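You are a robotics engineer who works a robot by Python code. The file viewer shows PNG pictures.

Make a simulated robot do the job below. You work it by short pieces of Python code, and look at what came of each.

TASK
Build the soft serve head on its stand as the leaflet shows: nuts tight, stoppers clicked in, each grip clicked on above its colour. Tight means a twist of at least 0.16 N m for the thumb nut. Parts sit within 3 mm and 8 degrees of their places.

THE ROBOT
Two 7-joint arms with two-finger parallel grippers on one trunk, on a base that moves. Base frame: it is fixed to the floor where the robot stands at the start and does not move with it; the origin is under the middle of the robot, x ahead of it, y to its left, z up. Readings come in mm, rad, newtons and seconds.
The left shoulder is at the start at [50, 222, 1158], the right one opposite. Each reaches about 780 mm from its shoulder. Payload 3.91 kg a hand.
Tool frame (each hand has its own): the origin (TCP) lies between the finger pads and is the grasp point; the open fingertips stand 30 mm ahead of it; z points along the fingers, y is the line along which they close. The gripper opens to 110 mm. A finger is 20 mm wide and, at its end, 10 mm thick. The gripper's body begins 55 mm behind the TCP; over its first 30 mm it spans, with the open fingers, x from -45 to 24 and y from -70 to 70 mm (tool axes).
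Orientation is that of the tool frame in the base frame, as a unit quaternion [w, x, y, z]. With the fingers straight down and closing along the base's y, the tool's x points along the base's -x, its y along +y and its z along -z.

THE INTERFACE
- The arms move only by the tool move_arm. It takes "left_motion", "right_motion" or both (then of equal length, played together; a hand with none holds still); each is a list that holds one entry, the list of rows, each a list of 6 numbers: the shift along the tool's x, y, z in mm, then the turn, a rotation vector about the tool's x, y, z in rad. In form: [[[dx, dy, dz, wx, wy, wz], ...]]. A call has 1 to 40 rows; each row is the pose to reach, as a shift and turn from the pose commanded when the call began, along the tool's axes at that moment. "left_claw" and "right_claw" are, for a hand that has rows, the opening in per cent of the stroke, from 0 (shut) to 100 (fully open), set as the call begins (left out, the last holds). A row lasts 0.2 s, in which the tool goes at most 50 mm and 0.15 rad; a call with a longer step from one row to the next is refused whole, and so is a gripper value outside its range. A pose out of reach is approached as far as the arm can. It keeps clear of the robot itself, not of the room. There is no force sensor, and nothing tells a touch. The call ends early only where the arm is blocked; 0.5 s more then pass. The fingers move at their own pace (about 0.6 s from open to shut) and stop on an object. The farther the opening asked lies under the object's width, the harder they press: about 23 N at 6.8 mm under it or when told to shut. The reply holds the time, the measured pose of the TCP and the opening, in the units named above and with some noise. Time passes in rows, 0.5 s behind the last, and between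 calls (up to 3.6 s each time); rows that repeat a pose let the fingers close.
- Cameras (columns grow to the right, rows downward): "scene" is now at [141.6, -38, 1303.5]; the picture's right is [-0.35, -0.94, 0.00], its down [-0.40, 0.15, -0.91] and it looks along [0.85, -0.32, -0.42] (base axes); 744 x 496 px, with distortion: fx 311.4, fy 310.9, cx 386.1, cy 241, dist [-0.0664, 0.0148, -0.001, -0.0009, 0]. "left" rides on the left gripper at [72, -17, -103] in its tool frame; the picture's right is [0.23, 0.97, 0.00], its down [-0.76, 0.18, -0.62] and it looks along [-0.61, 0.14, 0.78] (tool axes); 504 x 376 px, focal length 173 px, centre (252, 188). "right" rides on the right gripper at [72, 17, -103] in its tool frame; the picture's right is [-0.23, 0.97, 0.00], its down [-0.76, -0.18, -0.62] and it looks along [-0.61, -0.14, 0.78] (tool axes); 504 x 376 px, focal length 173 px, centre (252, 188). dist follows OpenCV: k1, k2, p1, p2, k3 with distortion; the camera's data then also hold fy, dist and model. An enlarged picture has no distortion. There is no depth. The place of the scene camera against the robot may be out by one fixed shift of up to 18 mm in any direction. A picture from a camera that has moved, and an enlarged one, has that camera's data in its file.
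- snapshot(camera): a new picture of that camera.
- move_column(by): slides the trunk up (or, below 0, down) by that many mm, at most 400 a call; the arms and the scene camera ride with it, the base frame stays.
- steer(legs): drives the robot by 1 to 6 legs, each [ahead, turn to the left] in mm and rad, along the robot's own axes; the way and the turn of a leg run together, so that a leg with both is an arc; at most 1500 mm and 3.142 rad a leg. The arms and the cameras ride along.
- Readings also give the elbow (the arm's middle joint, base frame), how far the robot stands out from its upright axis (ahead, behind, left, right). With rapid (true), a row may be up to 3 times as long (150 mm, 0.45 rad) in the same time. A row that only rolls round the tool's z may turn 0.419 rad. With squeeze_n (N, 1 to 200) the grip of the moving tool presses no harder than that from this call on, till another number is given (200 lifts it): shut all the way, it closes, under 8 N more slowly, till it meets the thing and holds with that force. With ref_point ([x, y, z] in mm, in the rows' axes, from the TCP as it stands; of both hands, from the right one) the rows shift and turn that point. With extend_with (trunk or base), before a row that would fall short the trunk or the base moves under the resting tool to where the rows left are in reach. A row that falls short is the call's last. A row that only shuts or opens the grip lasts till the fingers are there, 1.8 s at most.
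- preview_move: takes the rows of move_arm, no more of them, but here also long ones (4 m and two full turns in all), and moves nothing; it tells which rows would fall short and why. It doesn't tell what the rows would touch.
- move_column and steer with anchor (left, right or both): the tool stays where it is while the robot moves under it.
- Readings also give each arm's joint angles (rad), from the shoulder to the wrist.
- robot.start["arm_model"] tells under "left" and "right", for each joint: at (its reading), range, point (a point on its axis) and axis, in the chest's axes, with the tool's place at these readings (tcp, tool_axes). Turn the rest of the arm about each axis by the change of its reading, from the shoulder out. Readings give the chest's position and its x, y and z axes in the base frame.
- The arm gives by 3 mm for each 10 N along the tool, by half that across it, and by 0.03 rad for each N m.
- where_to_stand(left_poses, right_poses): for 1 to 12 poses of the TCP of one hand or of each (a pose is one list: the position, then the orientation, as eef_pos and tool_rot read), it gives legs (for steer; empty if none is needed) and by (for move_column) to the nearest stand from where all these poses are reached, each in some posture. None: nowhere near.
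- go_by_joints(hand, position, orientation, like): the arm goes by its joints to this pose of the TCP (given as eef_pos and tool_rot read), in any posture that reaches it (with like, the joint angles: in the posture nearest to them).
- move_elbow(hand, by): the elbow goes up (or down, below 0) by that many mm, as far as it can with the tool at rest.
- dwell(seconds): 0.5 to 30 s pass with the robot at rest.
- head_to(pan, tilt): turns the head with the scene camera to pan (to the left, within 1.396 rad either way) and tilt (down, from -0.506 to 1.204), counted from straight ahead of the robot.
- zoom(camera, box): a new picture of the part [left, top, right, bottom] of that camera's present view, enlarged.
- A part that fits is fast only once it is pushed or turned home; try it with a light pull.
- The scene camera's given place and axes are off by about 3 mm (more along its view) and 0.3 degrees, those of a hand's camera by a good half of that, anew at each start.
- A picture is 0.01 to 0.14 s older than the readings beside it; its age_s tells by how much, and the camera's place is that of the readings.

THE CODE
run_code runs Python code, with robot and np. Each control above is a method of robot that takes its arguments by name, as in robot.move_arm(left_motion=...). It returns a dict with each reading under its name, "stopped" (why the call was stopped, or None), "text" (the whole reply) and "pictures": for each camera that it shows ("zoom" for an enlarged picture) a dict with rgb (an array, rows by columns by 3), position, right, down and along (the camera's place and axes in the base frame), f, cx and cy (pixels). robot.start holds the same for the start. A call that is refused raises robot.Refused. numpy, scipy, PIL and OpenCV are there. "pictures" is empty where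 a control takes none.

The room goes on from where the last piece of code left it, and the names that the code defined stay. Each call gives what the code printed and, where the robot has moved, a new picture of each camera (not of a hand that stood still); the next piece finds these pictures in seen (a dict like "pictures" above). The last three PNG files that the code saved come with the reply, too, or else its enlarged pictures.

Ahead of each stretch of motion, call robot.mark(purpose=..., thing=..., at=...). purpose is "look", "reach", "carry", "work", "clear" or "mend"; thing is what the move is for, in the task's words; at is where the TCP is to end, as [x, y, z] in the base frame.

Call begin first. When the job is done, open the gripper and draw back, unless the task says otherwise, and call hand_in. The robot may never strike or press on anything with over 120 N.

Request:
begin()

```text
The code runs in /workdir/runs/start0.
time: 0.0
left_eef_pos: [403.2, 4.6, 1164.2]
left_tool_rot: [0.0, 0.0, 1.0, 0.0]
left_width: 110.0
left_joint angles: [1.972, 0.227, -1.433, 1.484, -1.19, 1.819, -1.808]
left_elbow: [318.3, 269.2, 1275.0]
right_eef_pos: [278.6, -324.2, 1174.4]
right_tool_rot: [0.001, 0.0, 1.0, 0.0]
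right_width: 109.8
right_joint angles: [0.042, 1.955, 0.546, 2.107, -0.922, 1.827, -2.419]
right_elbow: [60.8, -495.6, 1278.8]
trunk travel left (down, up): [-400.0, 82.0]
robot x, y, heading: [-3.9, 2.8, -0.002]
stands out: [449.0, 293.0, 330.0, 567.0]
chest position: [-1.2, 0.6, 1159.4]
chest axes: [[1.0, 0.0, 0.0], [0.0, 1.0, 0.0], [0.0, 0.0, 1.0]]
head pan, tilt: [-0.358, 0.436]
at 0 s; pictures: scene, right, left
```

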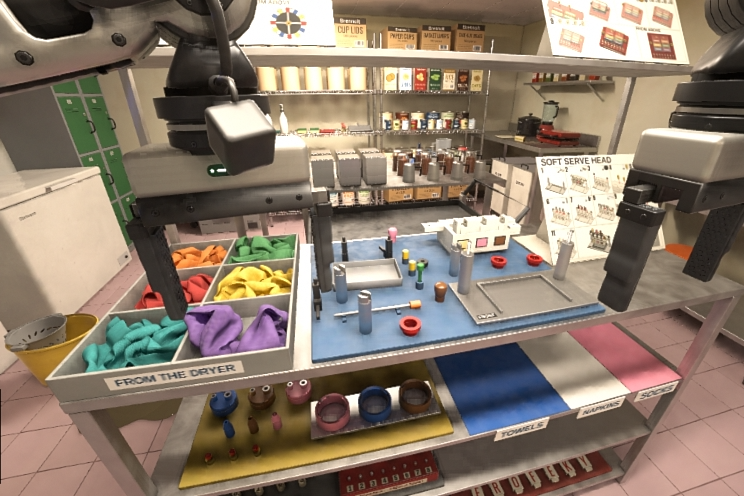

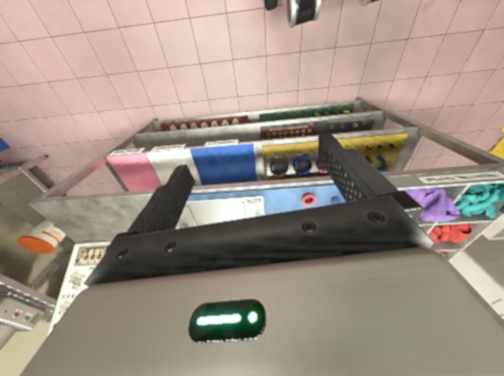

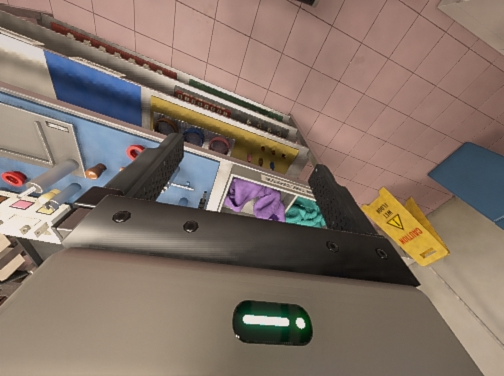

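```python
from PIL import Image
import json
print({k:v for k,v in robot.start.items() if k not in('pictures',)})
z=robot.zoom(camera='scene',box=[525,145,655,275])
print(z['text'])
p=z['pictures']['zoom']; print({k:v for k,v in p.items() if k!='rgb'}, p['rgb'].shape)
z=robot.zoom(camera='scene',box=[300,205,460,365])
z=robot.zoom(camera='scene',box=[420,190,610,350])
```

```text
{'stopped': None, 'text': 'time: 0.0\nleft_eef_pos: [403.2, 4.6, 1164.2]\nleft_tool_rot: [0.0, 0.0, 1.0, 0.0]\nleft_width: 110.0\nleft_joint angles: [1.972, 0.227, -1.433, 1.484, -1.19, 1.819, -1.808]\nleft_elbow: [318.3, 269.2, 1275.0]\nright_eef_pos: [278.6, -324.2, 1174.4]\nright_tool_rot: [0.001, 0.0, 1.0, 0.0]\nright_width: 109.8\nright_joint angles: [0.042, 1.955, 0.546, 2.107, -0.922, 1.827, -2.419]\nright_elbow: [60.8, -495.6, 1278.8]\ntrunk travel left (down, up): [-400.0, 82.0]\nrobot x, y, heading: [-3.9, 2.8, -0.002]\nstands out: [449.0, 293.0, 330.0, 567.0]\nchest position: [-1.2, 0.6, 1159.4]\nchest axes: [[1.0, 0.0, 0.0], [0.0, 1.0, 0.0], [0.0, 0.0, 1.0]]\nhead pan, tilt: [-0.358, 0.436]', 'time': 0.0, 'left_eef_pos': [403.2, 4.6, 1164.2], 'left_tool_rot': [0.0, 0.0, 1.0, 0.0], 'left_width': 110.0, 'left_joint angles': [1.972, 0.227, -1.433, 1.484, -1.19, 1.819, -1.808], 'left_elbow': [318.3, 269.2, 1275.0], 'right_eef_pos': [278.6, -324.2, 1174.4], 'right_tool_rot': [0.001, 0.0, 1.0, 0.0], 'right_width': 109.8, 'right_joint angles': [0.042, 1.955, 0.546, 2.107, -0.922, 1.827, -2.419], 'right_elbow': [60.8, -495.6, 1278.8], 'trunk travel left (down, up)': [-400.0, 82.0], 'robot x, y, heading': [-3.9, 2.8, -0.002], 'stands out': [449.0, 293.0, 330.0, 567.0], 'chest position': [-1.2, 0.6, 1159.4], 'chest axes': [[1.0, 0.0, 0.0], [0.0, 1.0, 0.0], [0.0, 0.0, 1.0]], 'head pan, tilt': [-0.358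, 0.436], 'arm_model': {'left': {'at': [1.97135, 0.22602, -1.43292, 1.48318, -1.19031, 1.81863, -1.80851], 'range': [[-1.15192, 2.96706], [-0.40143, 2.56563], [-2.56563, 2.56563], [0.03491, 2.51327], [-2.86234, 2.86234], [-2.00713, 2.00713], [-3.00197, 3.00197]], 'point': [[50.0, 157.8, 0.0], [50.0, 222.2, 0.0], [130.1, 242.3, 33.9], [320.1, 269.6, 117.4], [358.8, 189.0, 147.2], [403.6, 4.5, 195.3], [403.6, 4.5, 140.3]], 'axis': [[0.0, -1.0, 0.0], [-0.39, 0.0, 0.9208], [-0.8974, -0.2241, -0.3801], [0.4146, -0.134, -0.9001], [-0.2288, 0.942, -0.2456], [0.9718, 0.236, 0.0], [0.0, 0.0002, 1.0]], 'slides': [False, False, False, False, False, False, False], 'tcp': [403.6, 4.5, 5.3], 'tool_axes': [[-1.0, -0.0005, 0.0], [-0.0005, 1.0, -0.0002], [0.0, -0.0002, -1.0]]}, 'right': {'at': [0.04102, 1.95425, 0.54681, 2.10661, -0.92118, 1.82753, -2.41833], 'range': [[-1.15192, 2.96706], [-0.40143, 2.56563], [-2.56563, 2.56563], [0.03491, 2.51327], [-2.86234, 2.86234], [-2.00713, 2.00713], [-3.00197, 3.00197]], 'point': [[50.0, -157.8, 0.0], [50.0, -222.2, 0.0], [48.6, -305.0, 33.4], [62.1, -494.3, 121.6], [137.1, -449.2, 156.7], [279.0, -323.7, 206.3], [279.0, -323.8, 151.3]], 'axis': [[0.0, -1.0, 0.0], [-0.9992, 0.0, -0.0411], [-0.0154, -0.9274, 0.3738], [-0.5521, 0.3196, 0.7701], [0.7246, 0.6408, 0.2536], [-0.6624, 0.7492, -0.0003], [0.0, -0.0004, -1.0]], 'slides': [False, False, False, False, False, False, False], 'tcp': [279.0, -323.8, 16.3], 'tool_axes': [[-1.0, -0.0007, 0.0], [-0.0007, 1.0, -0.0004], [0.0, -0.0004, -1.0]]}}}
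3.65 times; it has an f, cx and cy of its own
{'position': array([ 141.6,  -38. , 1303.5]), 'right': array([-0.351 , -0.9364,  0.    ]), 'down': array([-0.396 ,  0.1484, -0.9062]), 'along': array([ 0.8486, -0.318 , -0.4229]), 'f': 1138.0, 'cx': -403.5, 'cy': 368.5, 'age_s': 0.038} (500, 744, 3)
at 0 s; pictures: 002_zoom.png, 003_zoom.png, 004_zoom.png
```

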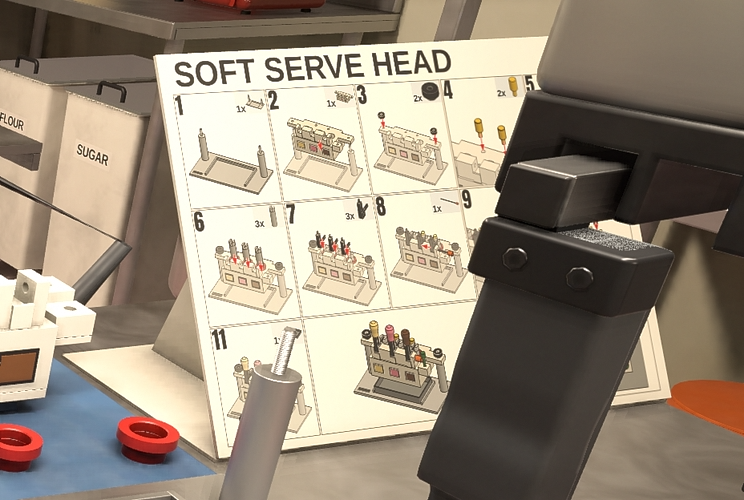

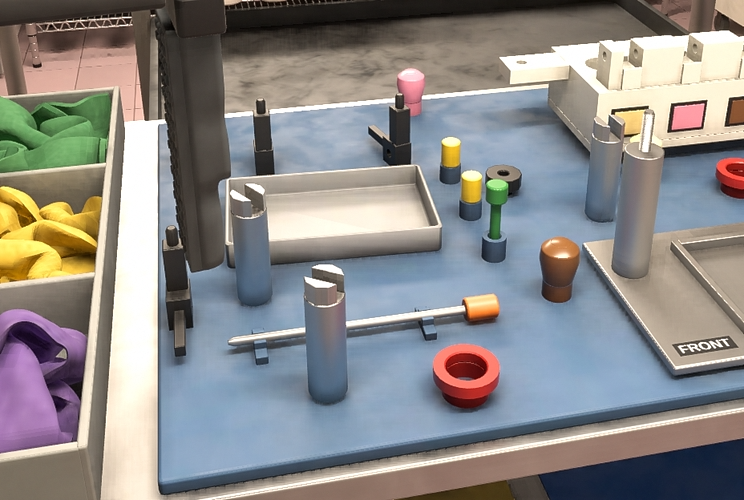

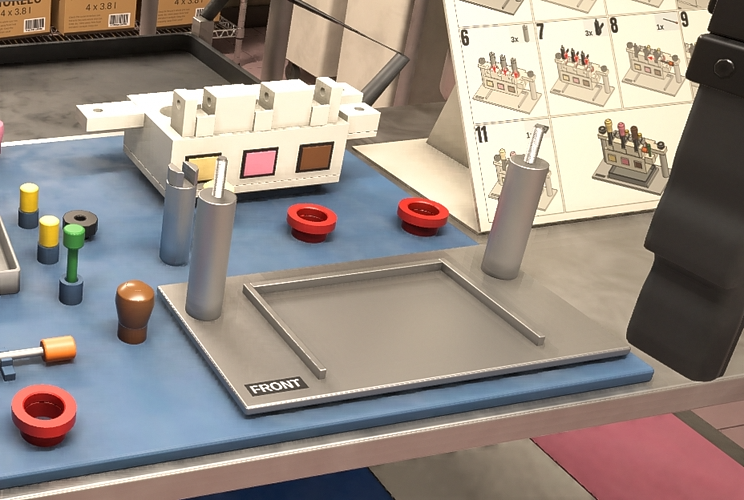

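```python
import cv2
def Z(box,cam='scene',name=None):
    z=robot.zoom(camera=cam,box=box)
    p=z['pictures']['zoom']
    return p
def save(p,name,scale=1,crop=None):
    im=p['rgb'] if isinstance(p,dict) else p
    if crop: im=im[crop[1]:crop[3],crop[0]:crop[2]]
    if scale!=1: im=cv2.resize(im,None,fx=scale,fy=scale,interpolation=cv2.INTER_CUBIC)
    Image.fromarray(im).save(name)
p=Z([535,150,625,210]); save(p,'a.png',2)
p=Z([535,185,625,245]); save(p,'b.png',2)
p=Z([535,205,625,265]); save(p,'c.png',2)
```

```text
at 0 s; pictures: a.png, b.png, c.png
```

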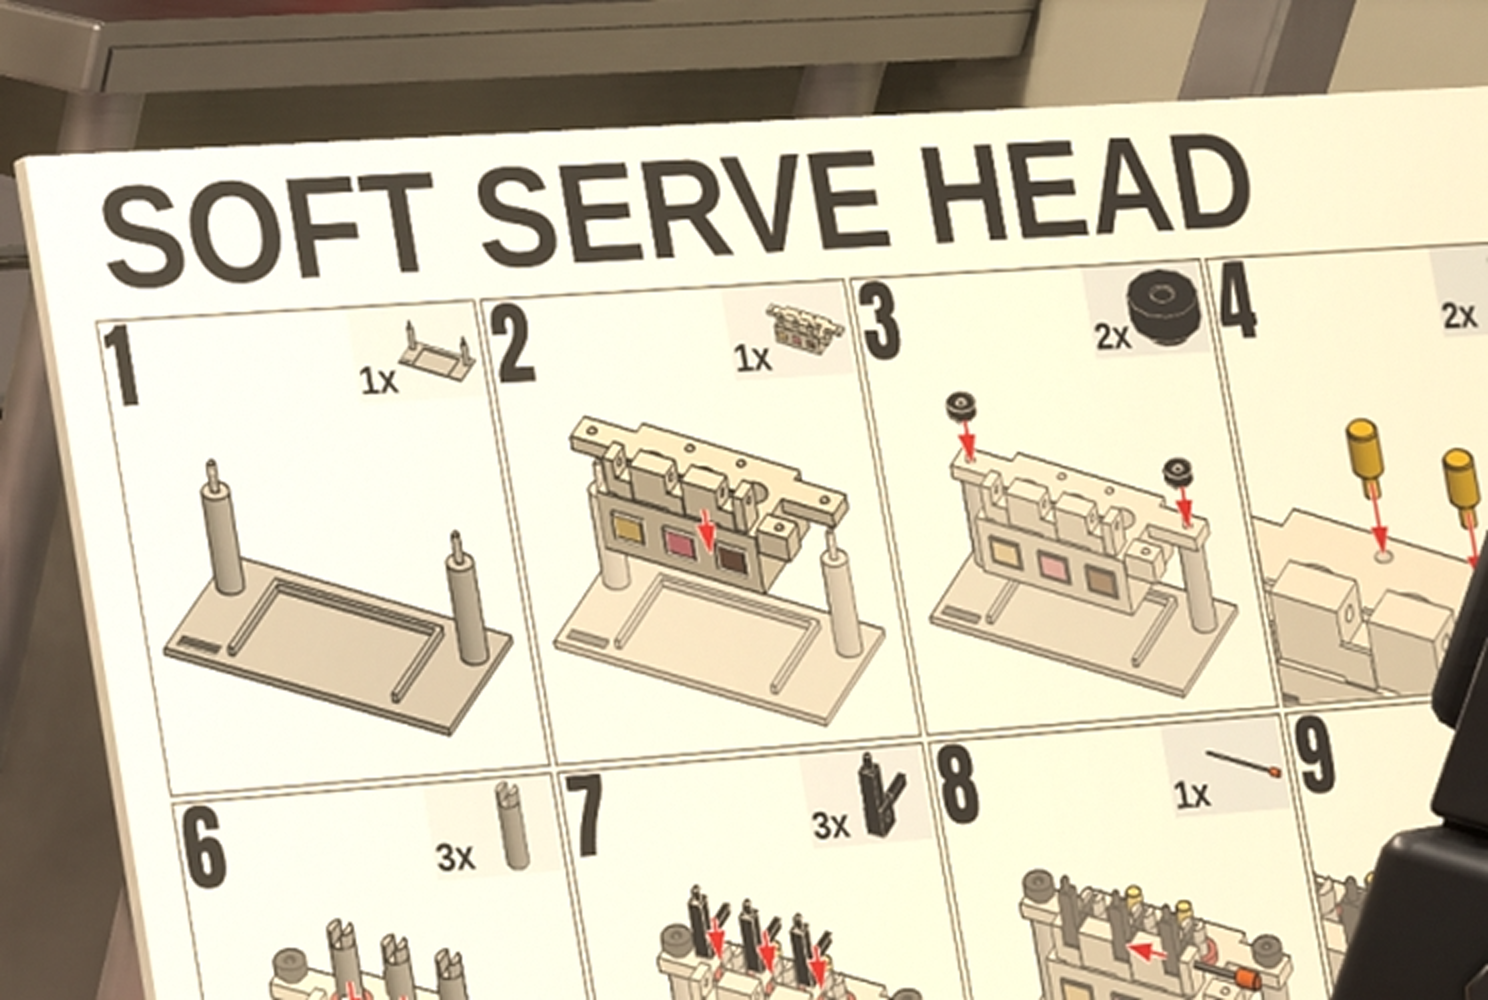

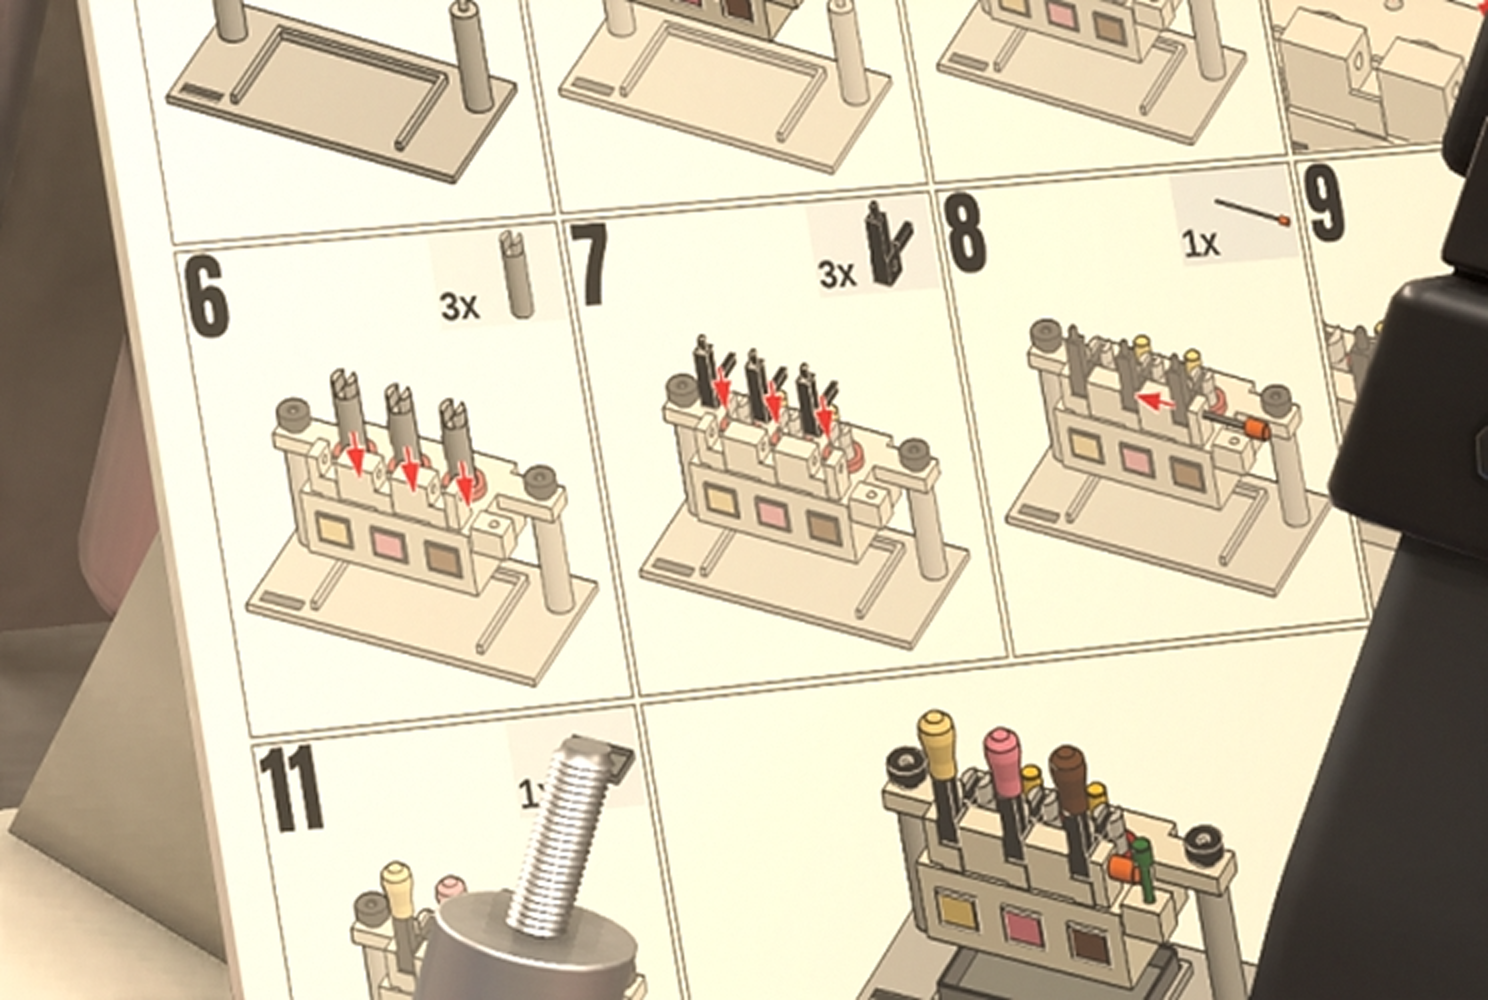

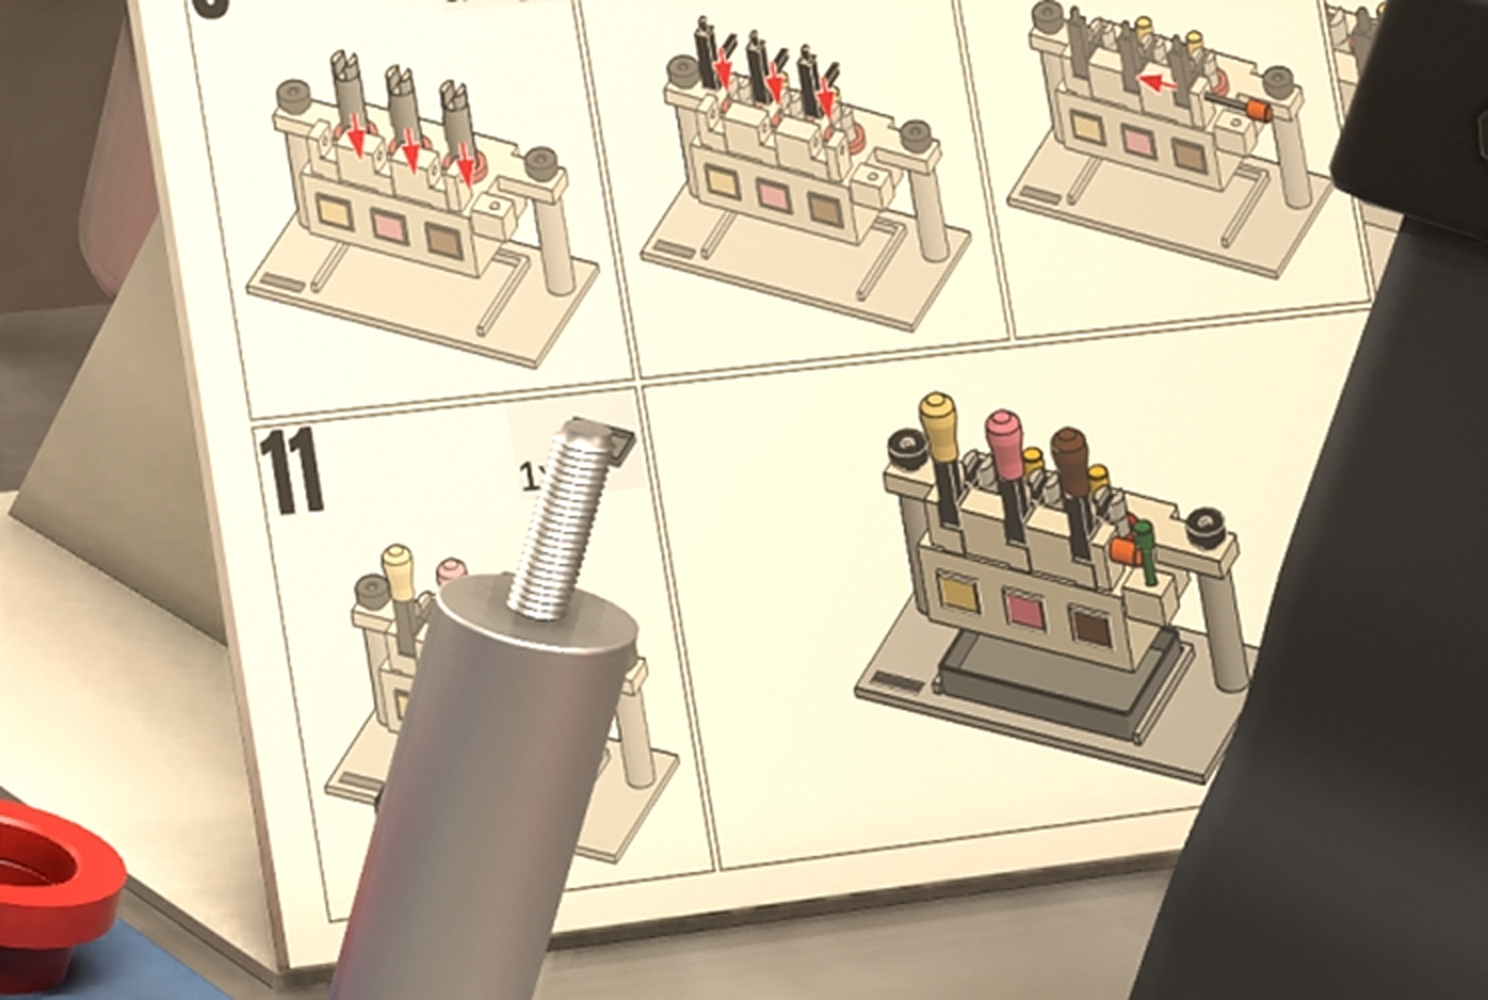

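```python
S0=robot.start['pictures']
for k,p in S0.items(): print(k,{a:b for a,b in p.items() if a!='rgb'})
L1=Z([0,90,240,250],'left'); save(L1,'a.png',2)
R1=Z([170,160,350,240],'right'); save(R1,'b.png',2)
R2=Z([40,220,140,320],'right'); save(R2,'c.png',2)
for p in (L1,R1,R2): print({a:b for a,b in p.items() if a!='rgb'},p['rgb'].shape)
```

```text
scene {'position': array([ 141.6,  -38. , 1303.5]), 'right': array([-0.351 , -0.9364,  0.    ]), 'down': array([-0.396 ,  0.1484, -0.9062]), 'along': array([ 0.8486, -0.318 , -0.4229]), 'f': 311.4, 'cx': 386.1, 'cy': 241.0, 'fy': 310.9, 'dist': array([-0.0664,  0.0148, -0.001 , -0.0009,  0.    ]), 'model': 'radial', 'age_s': 0.038}
right {'position': array([ 206.4, -308.1, 1278. ]), 'right': array([ 2.252e-01,  9.743e-01, -9.000e-04]), 'down': array([ 0.7607, -0.1752,  0.625 ]), 'along': array([ 0.6087, -0.1415, -0.7807]), 'f': 173.0, 'cx': 252.0, 'cy': 188.0, 'age_s': 0.045}
left {'position': array([ 331.3,  -12.9, 1265.5]), 'right': array([-2.297e-01,  9.732e-01,  2.000e-04]), 'down': array([0.7621, 0.1797, 0.622 ]), 'along': array([ 0.6053,  0.143 , -0.783 ]), 'f': 173.0, 'cx': 252.0, 'cy': 188.0, 'age_s': 0.02}
{'position': array([ 331.3,  -12.9, 1265.5]), 'right': array([-2.297e-01,  9.732e-01,  2.000e-04]), 'down': array([0.7621, 0.1797, 0.622 ]), 'along': array([ 0.6053,  0.143 , -0.783 ]), 'f': 363.3, 'cx': 529.2, 'cy': 225.8, 'age_s': 0.02} (376, 504, 3)
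{'position': array([ 206.4, -308.1, 1278. ]), 'right': array([ 2.252e-01,  9.743e-01, -9.000e-04]), 'down': array([ 0.7607, -0.1752,  0.625 ]), 'along': array([ 0.6087, -0.1415, -0.7807]), 'f': 484.4, 'cx': 229.6, 'cy': 154.4, 'age_s': 0.045} (376, 504, 3)
{'position': array([ 206.4, -308.1, 1278. ]), 'right': array([ 2.252e-01,  9.743e-01, -9.000e-04]), 'down': array([ 0.7607, -0.1752,  0.625 ]), 'along': array([ 0.6087, -0.1415, -0.7807]), 'f': 650.4, 'cx': 861.1, 'cy': -120.3, 'age_s': 0.045} (376, 504, 3)
at 0 s; pictures: a.png, b.png, c.png
```

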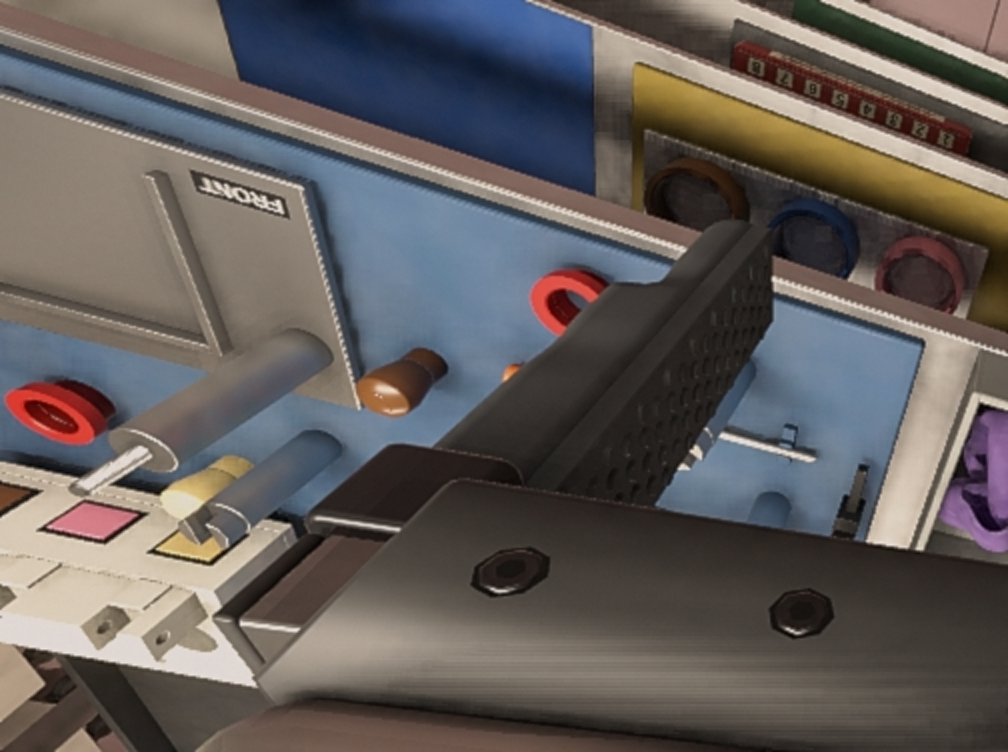

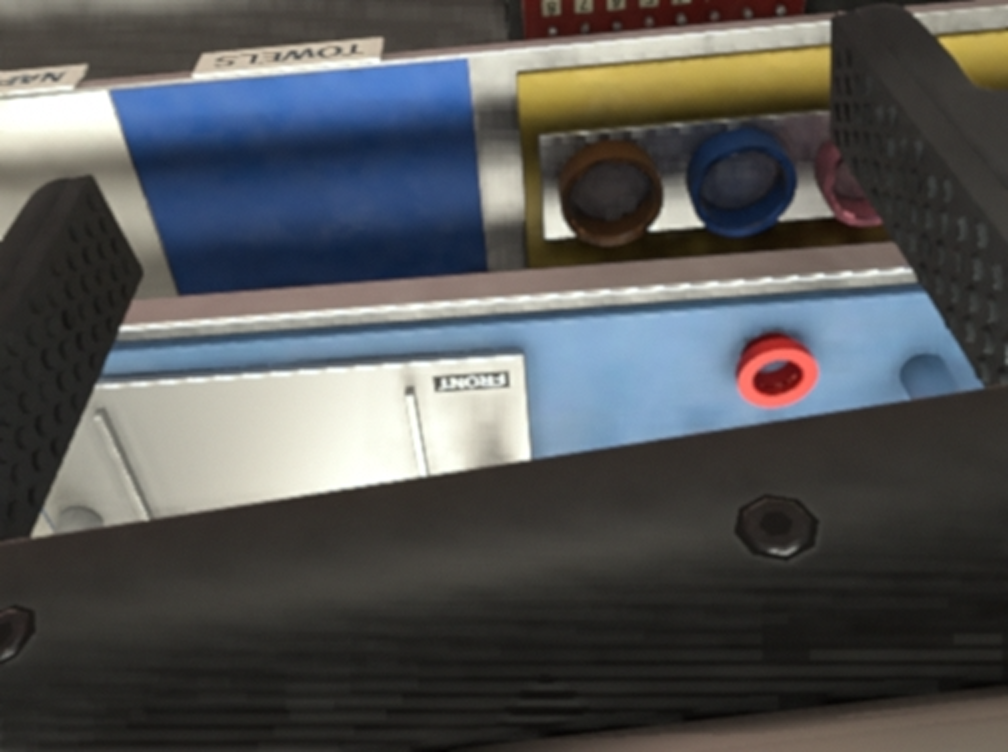

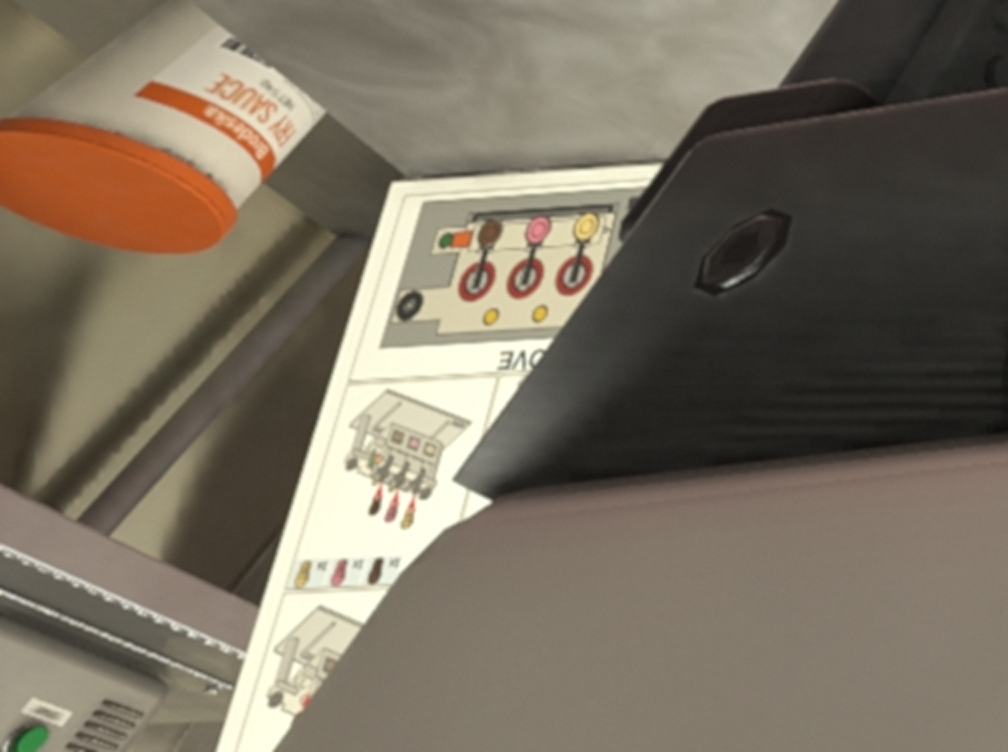

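```python
from scipy.spatial.transform import Rotation as Rot
from scipy.optimize import least_squares
np.set_printoptions(precision=2,suppress=True,linewidth=160)
def ray(p,u,v,s=1):
    # u,v in a picture upscaled by s
    u=(u+.5)/s-.5; v=(v+.5)/s-.5
    if 'dist' in p:
        K=np.array([[p['f'],0,p['cx']],[0,p['fy'],p['cy']],[0,0,1]])
        x,y=cv2.undistortPoints(np.array([[[u,v]]],float),K,np.array(p['dist']))[0,0]
    else: x=(u-p['cx'])/p['f']; y=(v-p['cy'])/p['f']
    d=p['along']+x*p['right']+y*p['down']
    return np.array(p['position'],float),d/np.linalg.norm(d)
def onz(r,z): 
    o,d=r; return o+d*(z-o[2])/d[2]
def tri(rays):
    A=np.zeros((3,3));b=np.zeros(3)
    for o,d in rays:
        M=np.eye(3)-np.outer(d,d);A+=M;b+=M@o
    x=np.linalg.solve(A,b)
    return x,np.array([np.linalg.norm(np.cross(x-o,d)) for o,d in rays])
def proj(p,X,s=1):
    X=np.asarray(X,float)-p['position']
    z=X@p['along'];x=X@p['right']/z;y=X@p['down']/z
    if 'dist' in p:
        k1,k2,p1,p2,k3=p['dist'];r2=x*x+y*y;g=1+k1*r2+k2*r2*r2+k3*r2**3
        x,y=x*g+2*p1*x*y+p2*(r2+2*x*x),y*g+p1*(r2+2*y*y)+2*p2*x*y
        u,v=p['f']*x+p['cx'],p['fy']*y+p['cy']
    else: u,v=p['f']*x+p['cx'],p['f']*y+p['cy']
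    return np.stack([(u+.5)*s-.5,(v+.5)*s-.5],-1)
A1=Z([300,205,460,365]); A2=Z([420,190,610,350])
# stand front-left corner, red ring top centre
rs=[ray(L1,305,186,2),ray(R1,523,355,2),ray(A2,245,410)]
print(tri(rs[:2]),tri(rs))
rs=[ray(L1,573,303,2),ray(R1,777,377,2),ray(A1,466,367)]
print(tri(rs[:2]),tri(rs))
rs=[ray(L1,78,490,2),ray(A2,222,158)]
print('stud tip',tri(rs))
rs=[ray(L1,93,521,2),ray(A2,261,163)]
print('pink label',tri(rs))
rs=[ray(L1,922,340,2),ray(A1,160,485)]
print('mat corner',tri(rs))
```

```text
(array([ 536.59, -351.01,  900.06]), array([1.16, 1.16])) (array([ 528.53, -354.79,  905.98]), array([ 9.57,  5.39, 14.05]))
(array([ 567.73, -225.75,  912.43]), array([2.52, 2.52])) (array([ 560.15, -230.58,  918.68]), array([ 9.35,  4.18, 11.85]))
stud tip (array([ 690.35, -450.94,  989.67]), array([6.3, 6.3]))
pink label (array([ 874.34, -640.78,  872.02]), array([6.59, 6.59]))
mat corner (array([565.53, -49.89, 879.62]), array([7.11, 7.11]))
at 0 s; pictures: 011_zoom.png, 012_zoom.png
```

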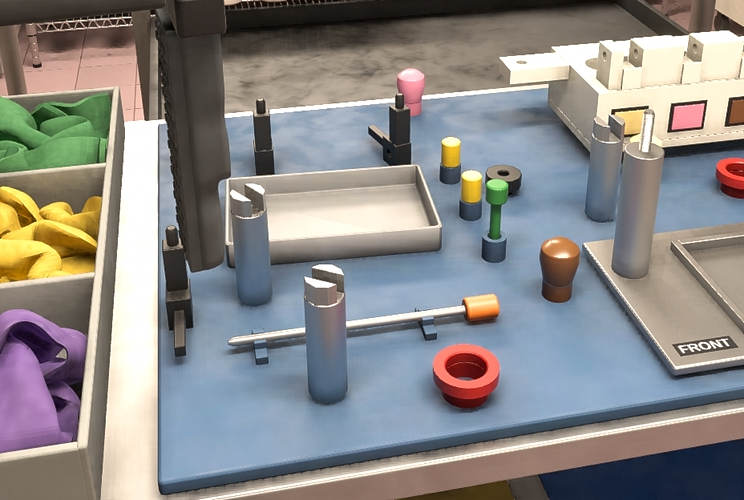

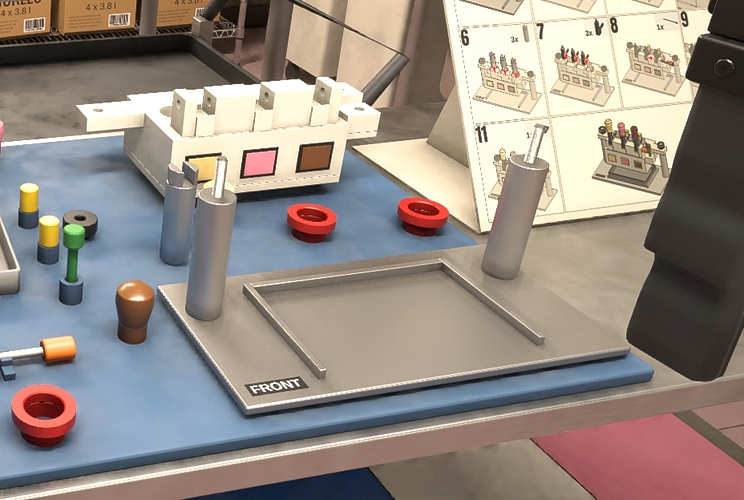

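```python
import time
def mosaic(cam,box,k=6.0):
    W,H=(744,496) if cam=='scene' else (504,376)
    w,h=W/k,H/k
    nx=max(1,int(np.ceil((box[2]-box[0]-w)/(w*0.88)))+1); ny=max(1,int(np.ceil((box[3]-box[1]-h)/(h*0.88)))+1)
    xs=np.linspace(box[0],box[2]-w,nx) if nx>1 else [(box[0]+box[2]-w)/2]
    ys=np.linspace(box[1],box[3]-h,ny) if ny>1 else [(box[1]+box[3]-h)/2]
    T=[]
    for y in ys:
        for x in xs:
            x=min(max(x,0),W-w); y=min(max(y,0),H-h)
            T.append(Z([float(x),float(y),float(x+w),float(y+h)],cam))
    F=(311.4 if cam=='scene' else 173)*k
    ex=np.array([[-t['cx']/t['f'],-t['cy']/t['f'],(t['rgb'].shape[1]-1-t['cx'])/t['f'],(t['rgb'].shape[0]-1-t['cy'])/t['f']] for t in T])
    cx=-ex[:,0].min()*F; cy=-ex[:,1].min()*F
    Wd=int(ex[:,2].max()*F+cx)+1; Hd=int(ex[:,3].max()*F+cy)+1
    acc=np.zeros((Hd,Wd,3),np.float32); ws=np.zeros((Hd,Wd),np.float32)
    for t in T:
        s=F/t['f']; M=np.array([[s,0,cx-s*t['cx']],[0,s,cy-s*t['cy']]])
        hh,ww=t['rgb'].shape[:2]
        wt=np.minimum.outer(np.minimum(np.arange(hh),np.arange(hh)[::-1]),np.minimum(np.arange(ww),np.arange(ww)[::-1])).astype(np.float32)+0.01
        a=cv2.warpAffine(t['rgb'].astype(np.float32),M,(Wd,Hd),flags=cv2.INTER_CUBIC,borderMode=cv2.BORDER_REPLICATE); b=cv2.warpAffine(wt,M,(Wd,Hd))
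        acc+=a*b[...,None]; ws+=b
    im=np.clip(acc/np.maximum(ws,1e-6)[...,None],0,255).astype(np.uint8)
    out={'rgb':im,'f':F,'cx':cx,'cy':cy,'cam':cam,'n':len(T)}
    for kx in('position','right','down','along'): out[kx]=np.mean([t[kx] for t in T],0)
    out['spread']=np.std([t['position'] for t in T],0)
    return out
t=time.time()
M0=mosaic('scene',[300,205,620,370])
print(time.time()-t,M0['n'],M0['rgb'].shape,M0['spread'])
save(M0,'a.png',1,[0,0,1100,M0['rgb'].shape[0]]); save(M0,'b.png',1,[900,0,M0['rgb'].shape[1],M0['rgb'].shape[0]])
```

```text
15.678138494491577 9 (1051, 1999, 3) [0. 0. 0.]
at 0 s; pictures: a.png, b.png
```

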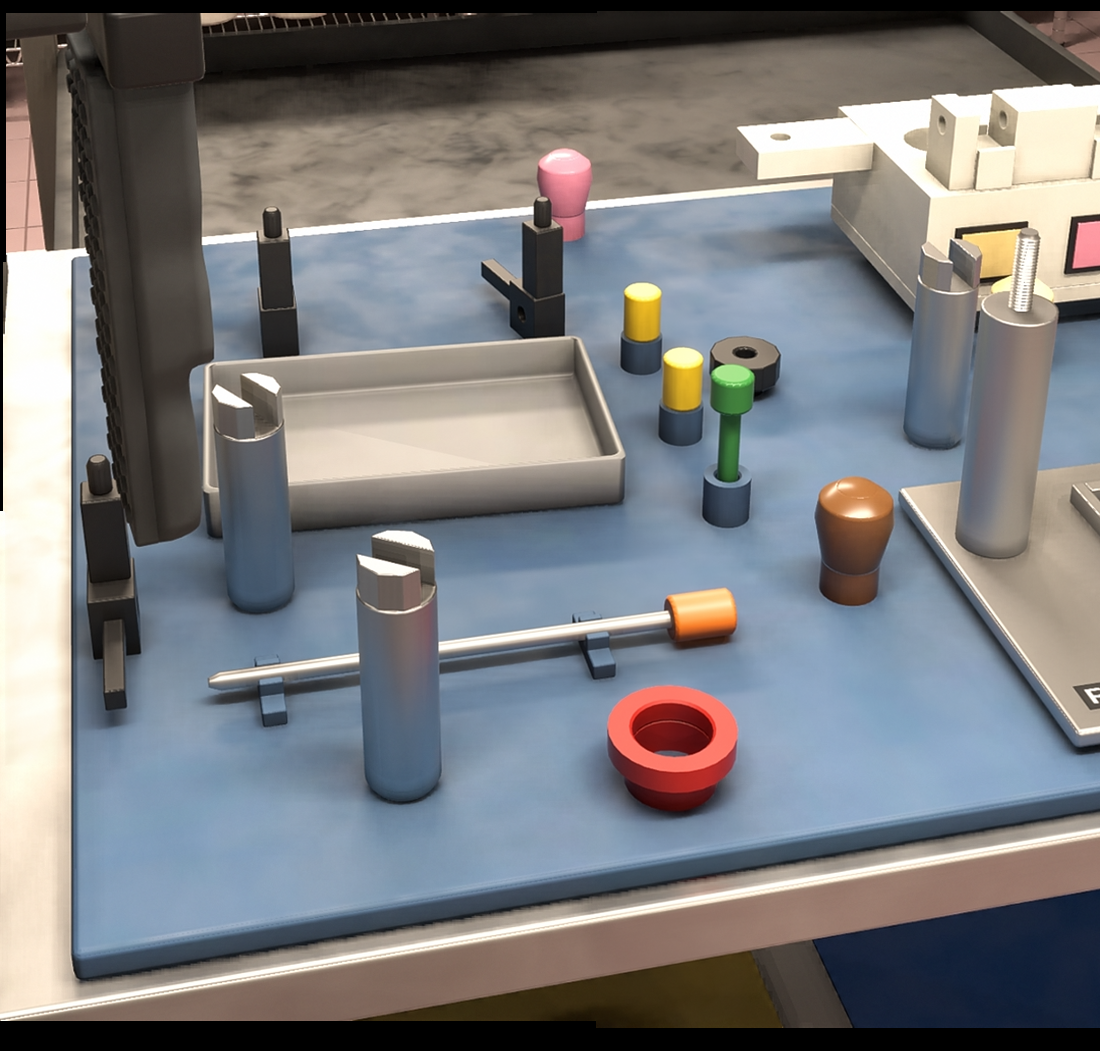

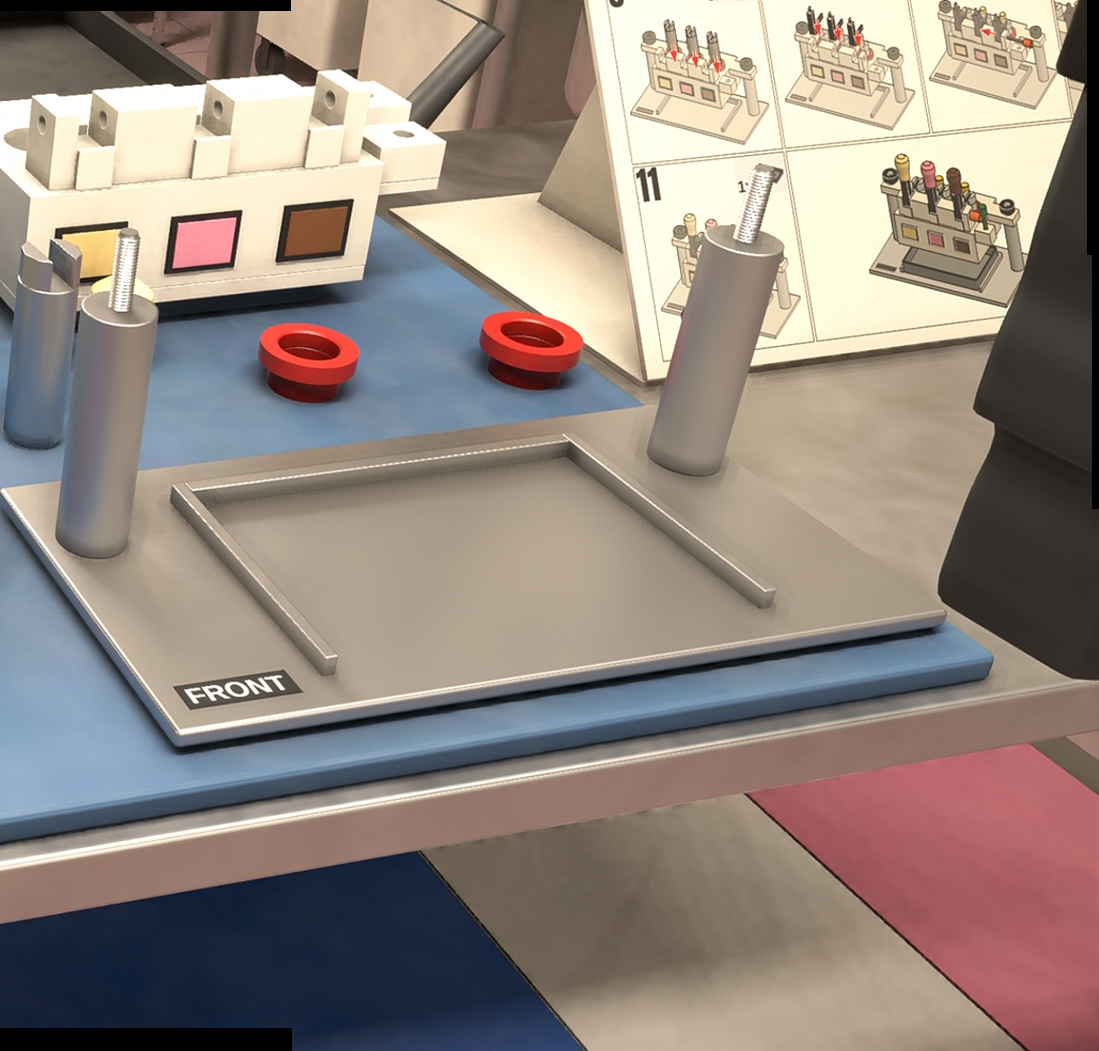

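```python
ML0=mosaic('left',[0,100,230,250]); MR0=mosaic('right',[180,180,350,230])
print(ML0['rgb'].shape,MR0['rgb'].shape)
save(ML0,'a.png');save(MR0,'b.png')
```

```text
(900, 1380, 3) (376, 1020, 3)
at 0 s; pictures: a.png, b.png
```

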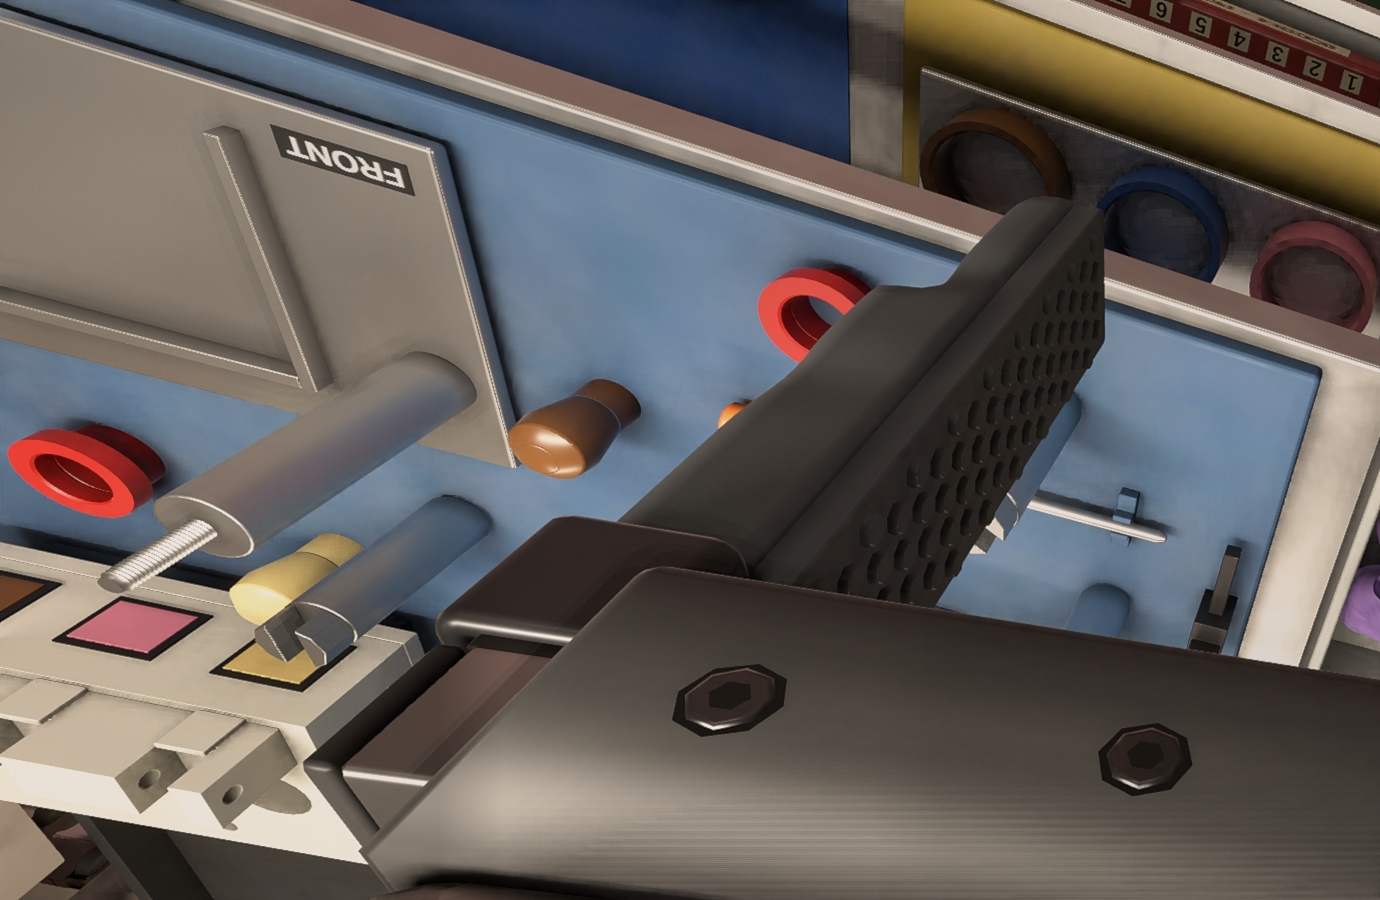

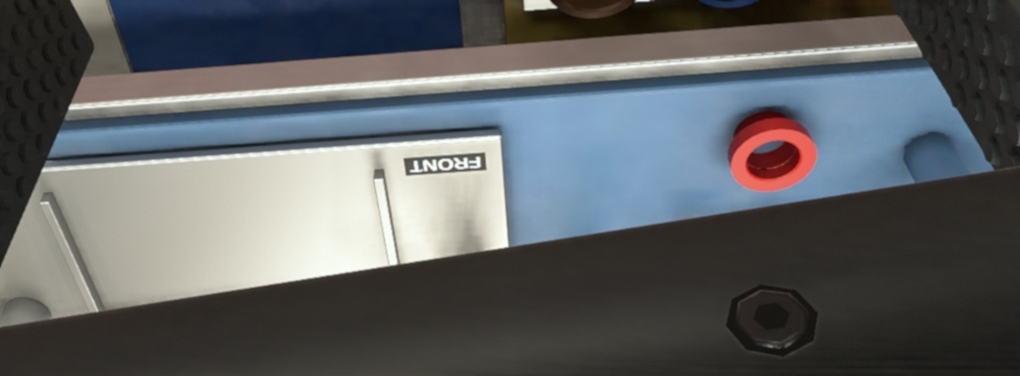

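```python
obs0={'lab1':[(M0,1074,686),(ML0,414,196),(MR0,486,170)],'lab2':[(M0,1185,670),(ML0,282,157),(MR0,407,175)],
'lab3':[(M0,1202,693),(ML0,271,124),(MR0,404,157)],'lab4':[(M0,1086,711),(ML0,405,164),(MR0,485,152)],
'ring':[(M0,672,728),(MR0,773,159)],'studL':[(M0,1028,233),(ML0,113,583)],'pink':[(M0,1103,242),(ML0,132,628)],
'h1':[(M0,942,122),(ML0,232,796)],'h2':[(M0,1003,119),(ML0,150,779)],'rodtip':[(M0,209,683),(ML0,1166,538)],
'brown':[(M0,856,483),(ML0,543,449)],'guide':[(M0,1231,657),(ML0,221,130),(MR0,379,178)]}
def sh(p,s):
    q=dict(p);q['position']=p['position']+s;return q
def res(s):
    r=[]
    for k,o in obs0.items():
        ps=[(sh(p,s) if p is M0 else p,u,v) for p,u,v in o]
        X,_=tri([ray(*a) for a in ps])
        for p,u,v in ps: r+=list((proj(p,X)-[u,v])/p['f']*500)
    return np.r_[r,s*0.03]
f=least_squares(res,np.zeros(3));SH=f.x;print(SH,np.abs(f.fun).max())
for k,o in obs0.items():
    print(k,*tri([ray(sh(p,SH) if p is M0 else p,u,v) for p,u,v in o]))
```

```text
[ 17.83  15.42 -10.16] 3.2117864806895255
lab1 [ 555.27 -361.79  902.61] [0.86 0.53 1.28]
lab2 [ 549.92 -400.89  902.5 ] [1.12 0.15 1.26]
lab3 [ 538.53 -399.39  901.91] [0.98 0.45 1.14]
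lab4 [ 543.75 -359.63  902.17] [1.68 1.24 1.4 ]
ring [ 572.47 -225.43  911.13] [0.26 0.26]
studL [ 635.91 -382.51 1026.1 ] [0.15 0.15]
pink [ 788.5  -539.52  929.2 ] [0.25 0.25]
h1 [ 819.25 -467.43  985.95] [0.38 0.38]
h2 [ 815.18 -496.67  985.02] [0.2 0.2]
rodtip [651.37 -96.84 904.84] [0.48 0.48]
brown [ 628.08 -317.59  943.74] [2.05 2.05]
guide [ 542.83 -412.74  908.15] [0.32 2.06 1.89]
at 0 s; pictures: none, as the robot has not moved
```

```python
M0s=sh(M0,SH)
pts={'matFL':(76,957,895),'matBL':(75,259,895),'matFR':(1892,657,895),'matBR':(1262,190,895),'standFL':(1078,735,902),'standFR':(1843,612,902),'standBL':(902,490,902),
'postL':(993,535,902),'postR':(1585,455,902),'pist1':(402,775,895),'pist2':(260,588,895),'pist3':(933,432,895),'lev1':(115,640,895),'lev2':(280,348,895),'lev3':(538,328,895),
'pink':(567,232,895),'st1':(641,363,895),'st2':(680,432,895),'green':(726,512,895),'nut':(745,380,895),'brown':(849,589,895),'ring2':(1205,383,895),'ring3':(1425,372,895),'tray1':(208,540,895),'tray2':(622,502,895),'knob':(700,615,905)}
for k,(u,v,z) in pts.items(): print(k,onz(ray(M0s,u,v),z))
s=sh(S0['scene'],SH)
for k,(u,v,z) in {'tabFL':(62,405,887),'tabFR':(744,283,887),'leafL':(552,266,887),'leafR':(635,251,887)}.items(): print(k,onz(ray(s,u,v),z))
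p=Z([100,0,700,260]);save(p,'a.png',1.5)
p=Z([200,0,420,60],'right');save(p,'b.png',1.5)
```

```text
matFL [560.44 -40.58 895.  ]
matBL [1007.33 -104.77  895.  ]
matFR [ 477.4  -636.36  895.  ]
matBR [ 871.57 -706.02  895.  ]
standFL [ 534.14 -348.25  902.  ]
standFR [ 495.12 -633.73  902.  ]
standBL [ 676.13 -369.78  902.  ]
postL [ 638.04 -385.35  902.  ]
postR [ 603.53 -635.26  902.  ]
pist1 [ 598.87 -146.15  895.  ]
pist2 [ 710.18 -127.29  895.  ]
pist3 [ 718.8  -410.56  895.  ]
lev1 [698.21 -73.74 895.  ]
lev2 [ 883.2  -176.93  895.  ]
lev3 [ 860.62 -291.23  895.  ]
pink [ 951.9 -341.7  895. ]
st1 [ 814.21 -321.86  895.  ]
st2 [ 755.23 -313.37  895.  ]
green [ 695.58 -305.08  895.  ]
nut [ 784.65 -357.77  895.  ]
brown [ 635.62 -324.5   895.  ]
ring2 [ 712.9  -541.76  895.  ]
ring3 [ 687.26 -637.64  895.  ]
tray1 [ 746.48 -116.06  895.  ]
tray2 [ 715.86 -270.63  895.  ]
knob [ 628.39 -261.84  905.  ]
tabFL [599.78 328.39 887.  ]
tabFR [  419.7  -1085.68   887.  ]
leafL [ 669.96 -688.22  887.  ]
leafR [  644.93 -1001.58   887.  ]
at 0 s; pictures: a.png, b.png
```

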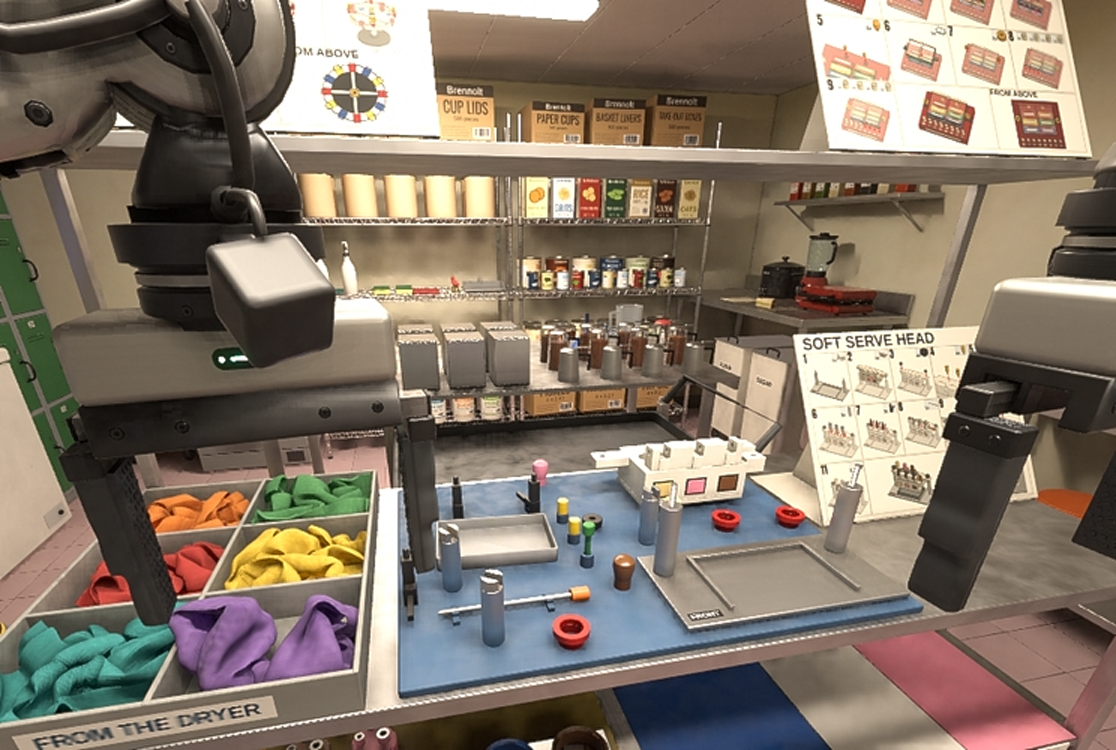

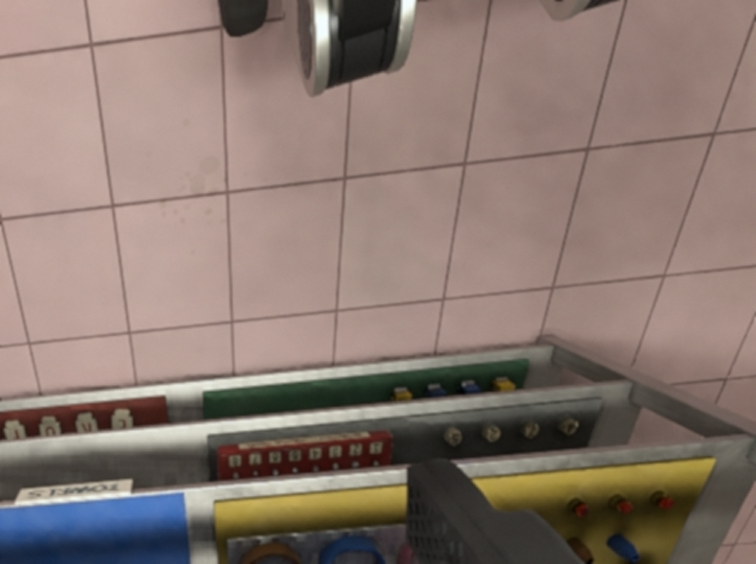

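```python
pa=Z([240,0,400,60],'right');save(pa,'a.png',2)
pb=Z([200,0,400,60],'left');save(pb,'b.png',2)
def quat(R): 
    q=Rot.from_matrix(R).as_quat(); return [float(q[3]),float(q[0]),float(q[1]),float(q[2])]
def rotm(q): return Rot.from_quat([q[1],q[2],q[3],q[0]]).as_matrix()
RD=np.diag([-1.,1,-1])
def Rz(a): return Rot.from_rotvec([0,0,a]).as_matrix()
def Ry(a): return Rot.from_rotvec([0,a,0]).as_matrix()
def Rx(a): return Rot.from_rotvec([a,0,0]).as_matrix()
q=quat(Rz(-.139)@RD)
r=robot.where_to_stand(left_poses=[[883,-177,930]+q,[600,-146,930]+q,[620,-510,1030]+q],right_poses=[[830,-560,960]+q,[600,-635,1030]+q])
print(r['text'])
```

```text
legs: None
by: None
at 0 s; pictures: scene, a.png, b.png
```

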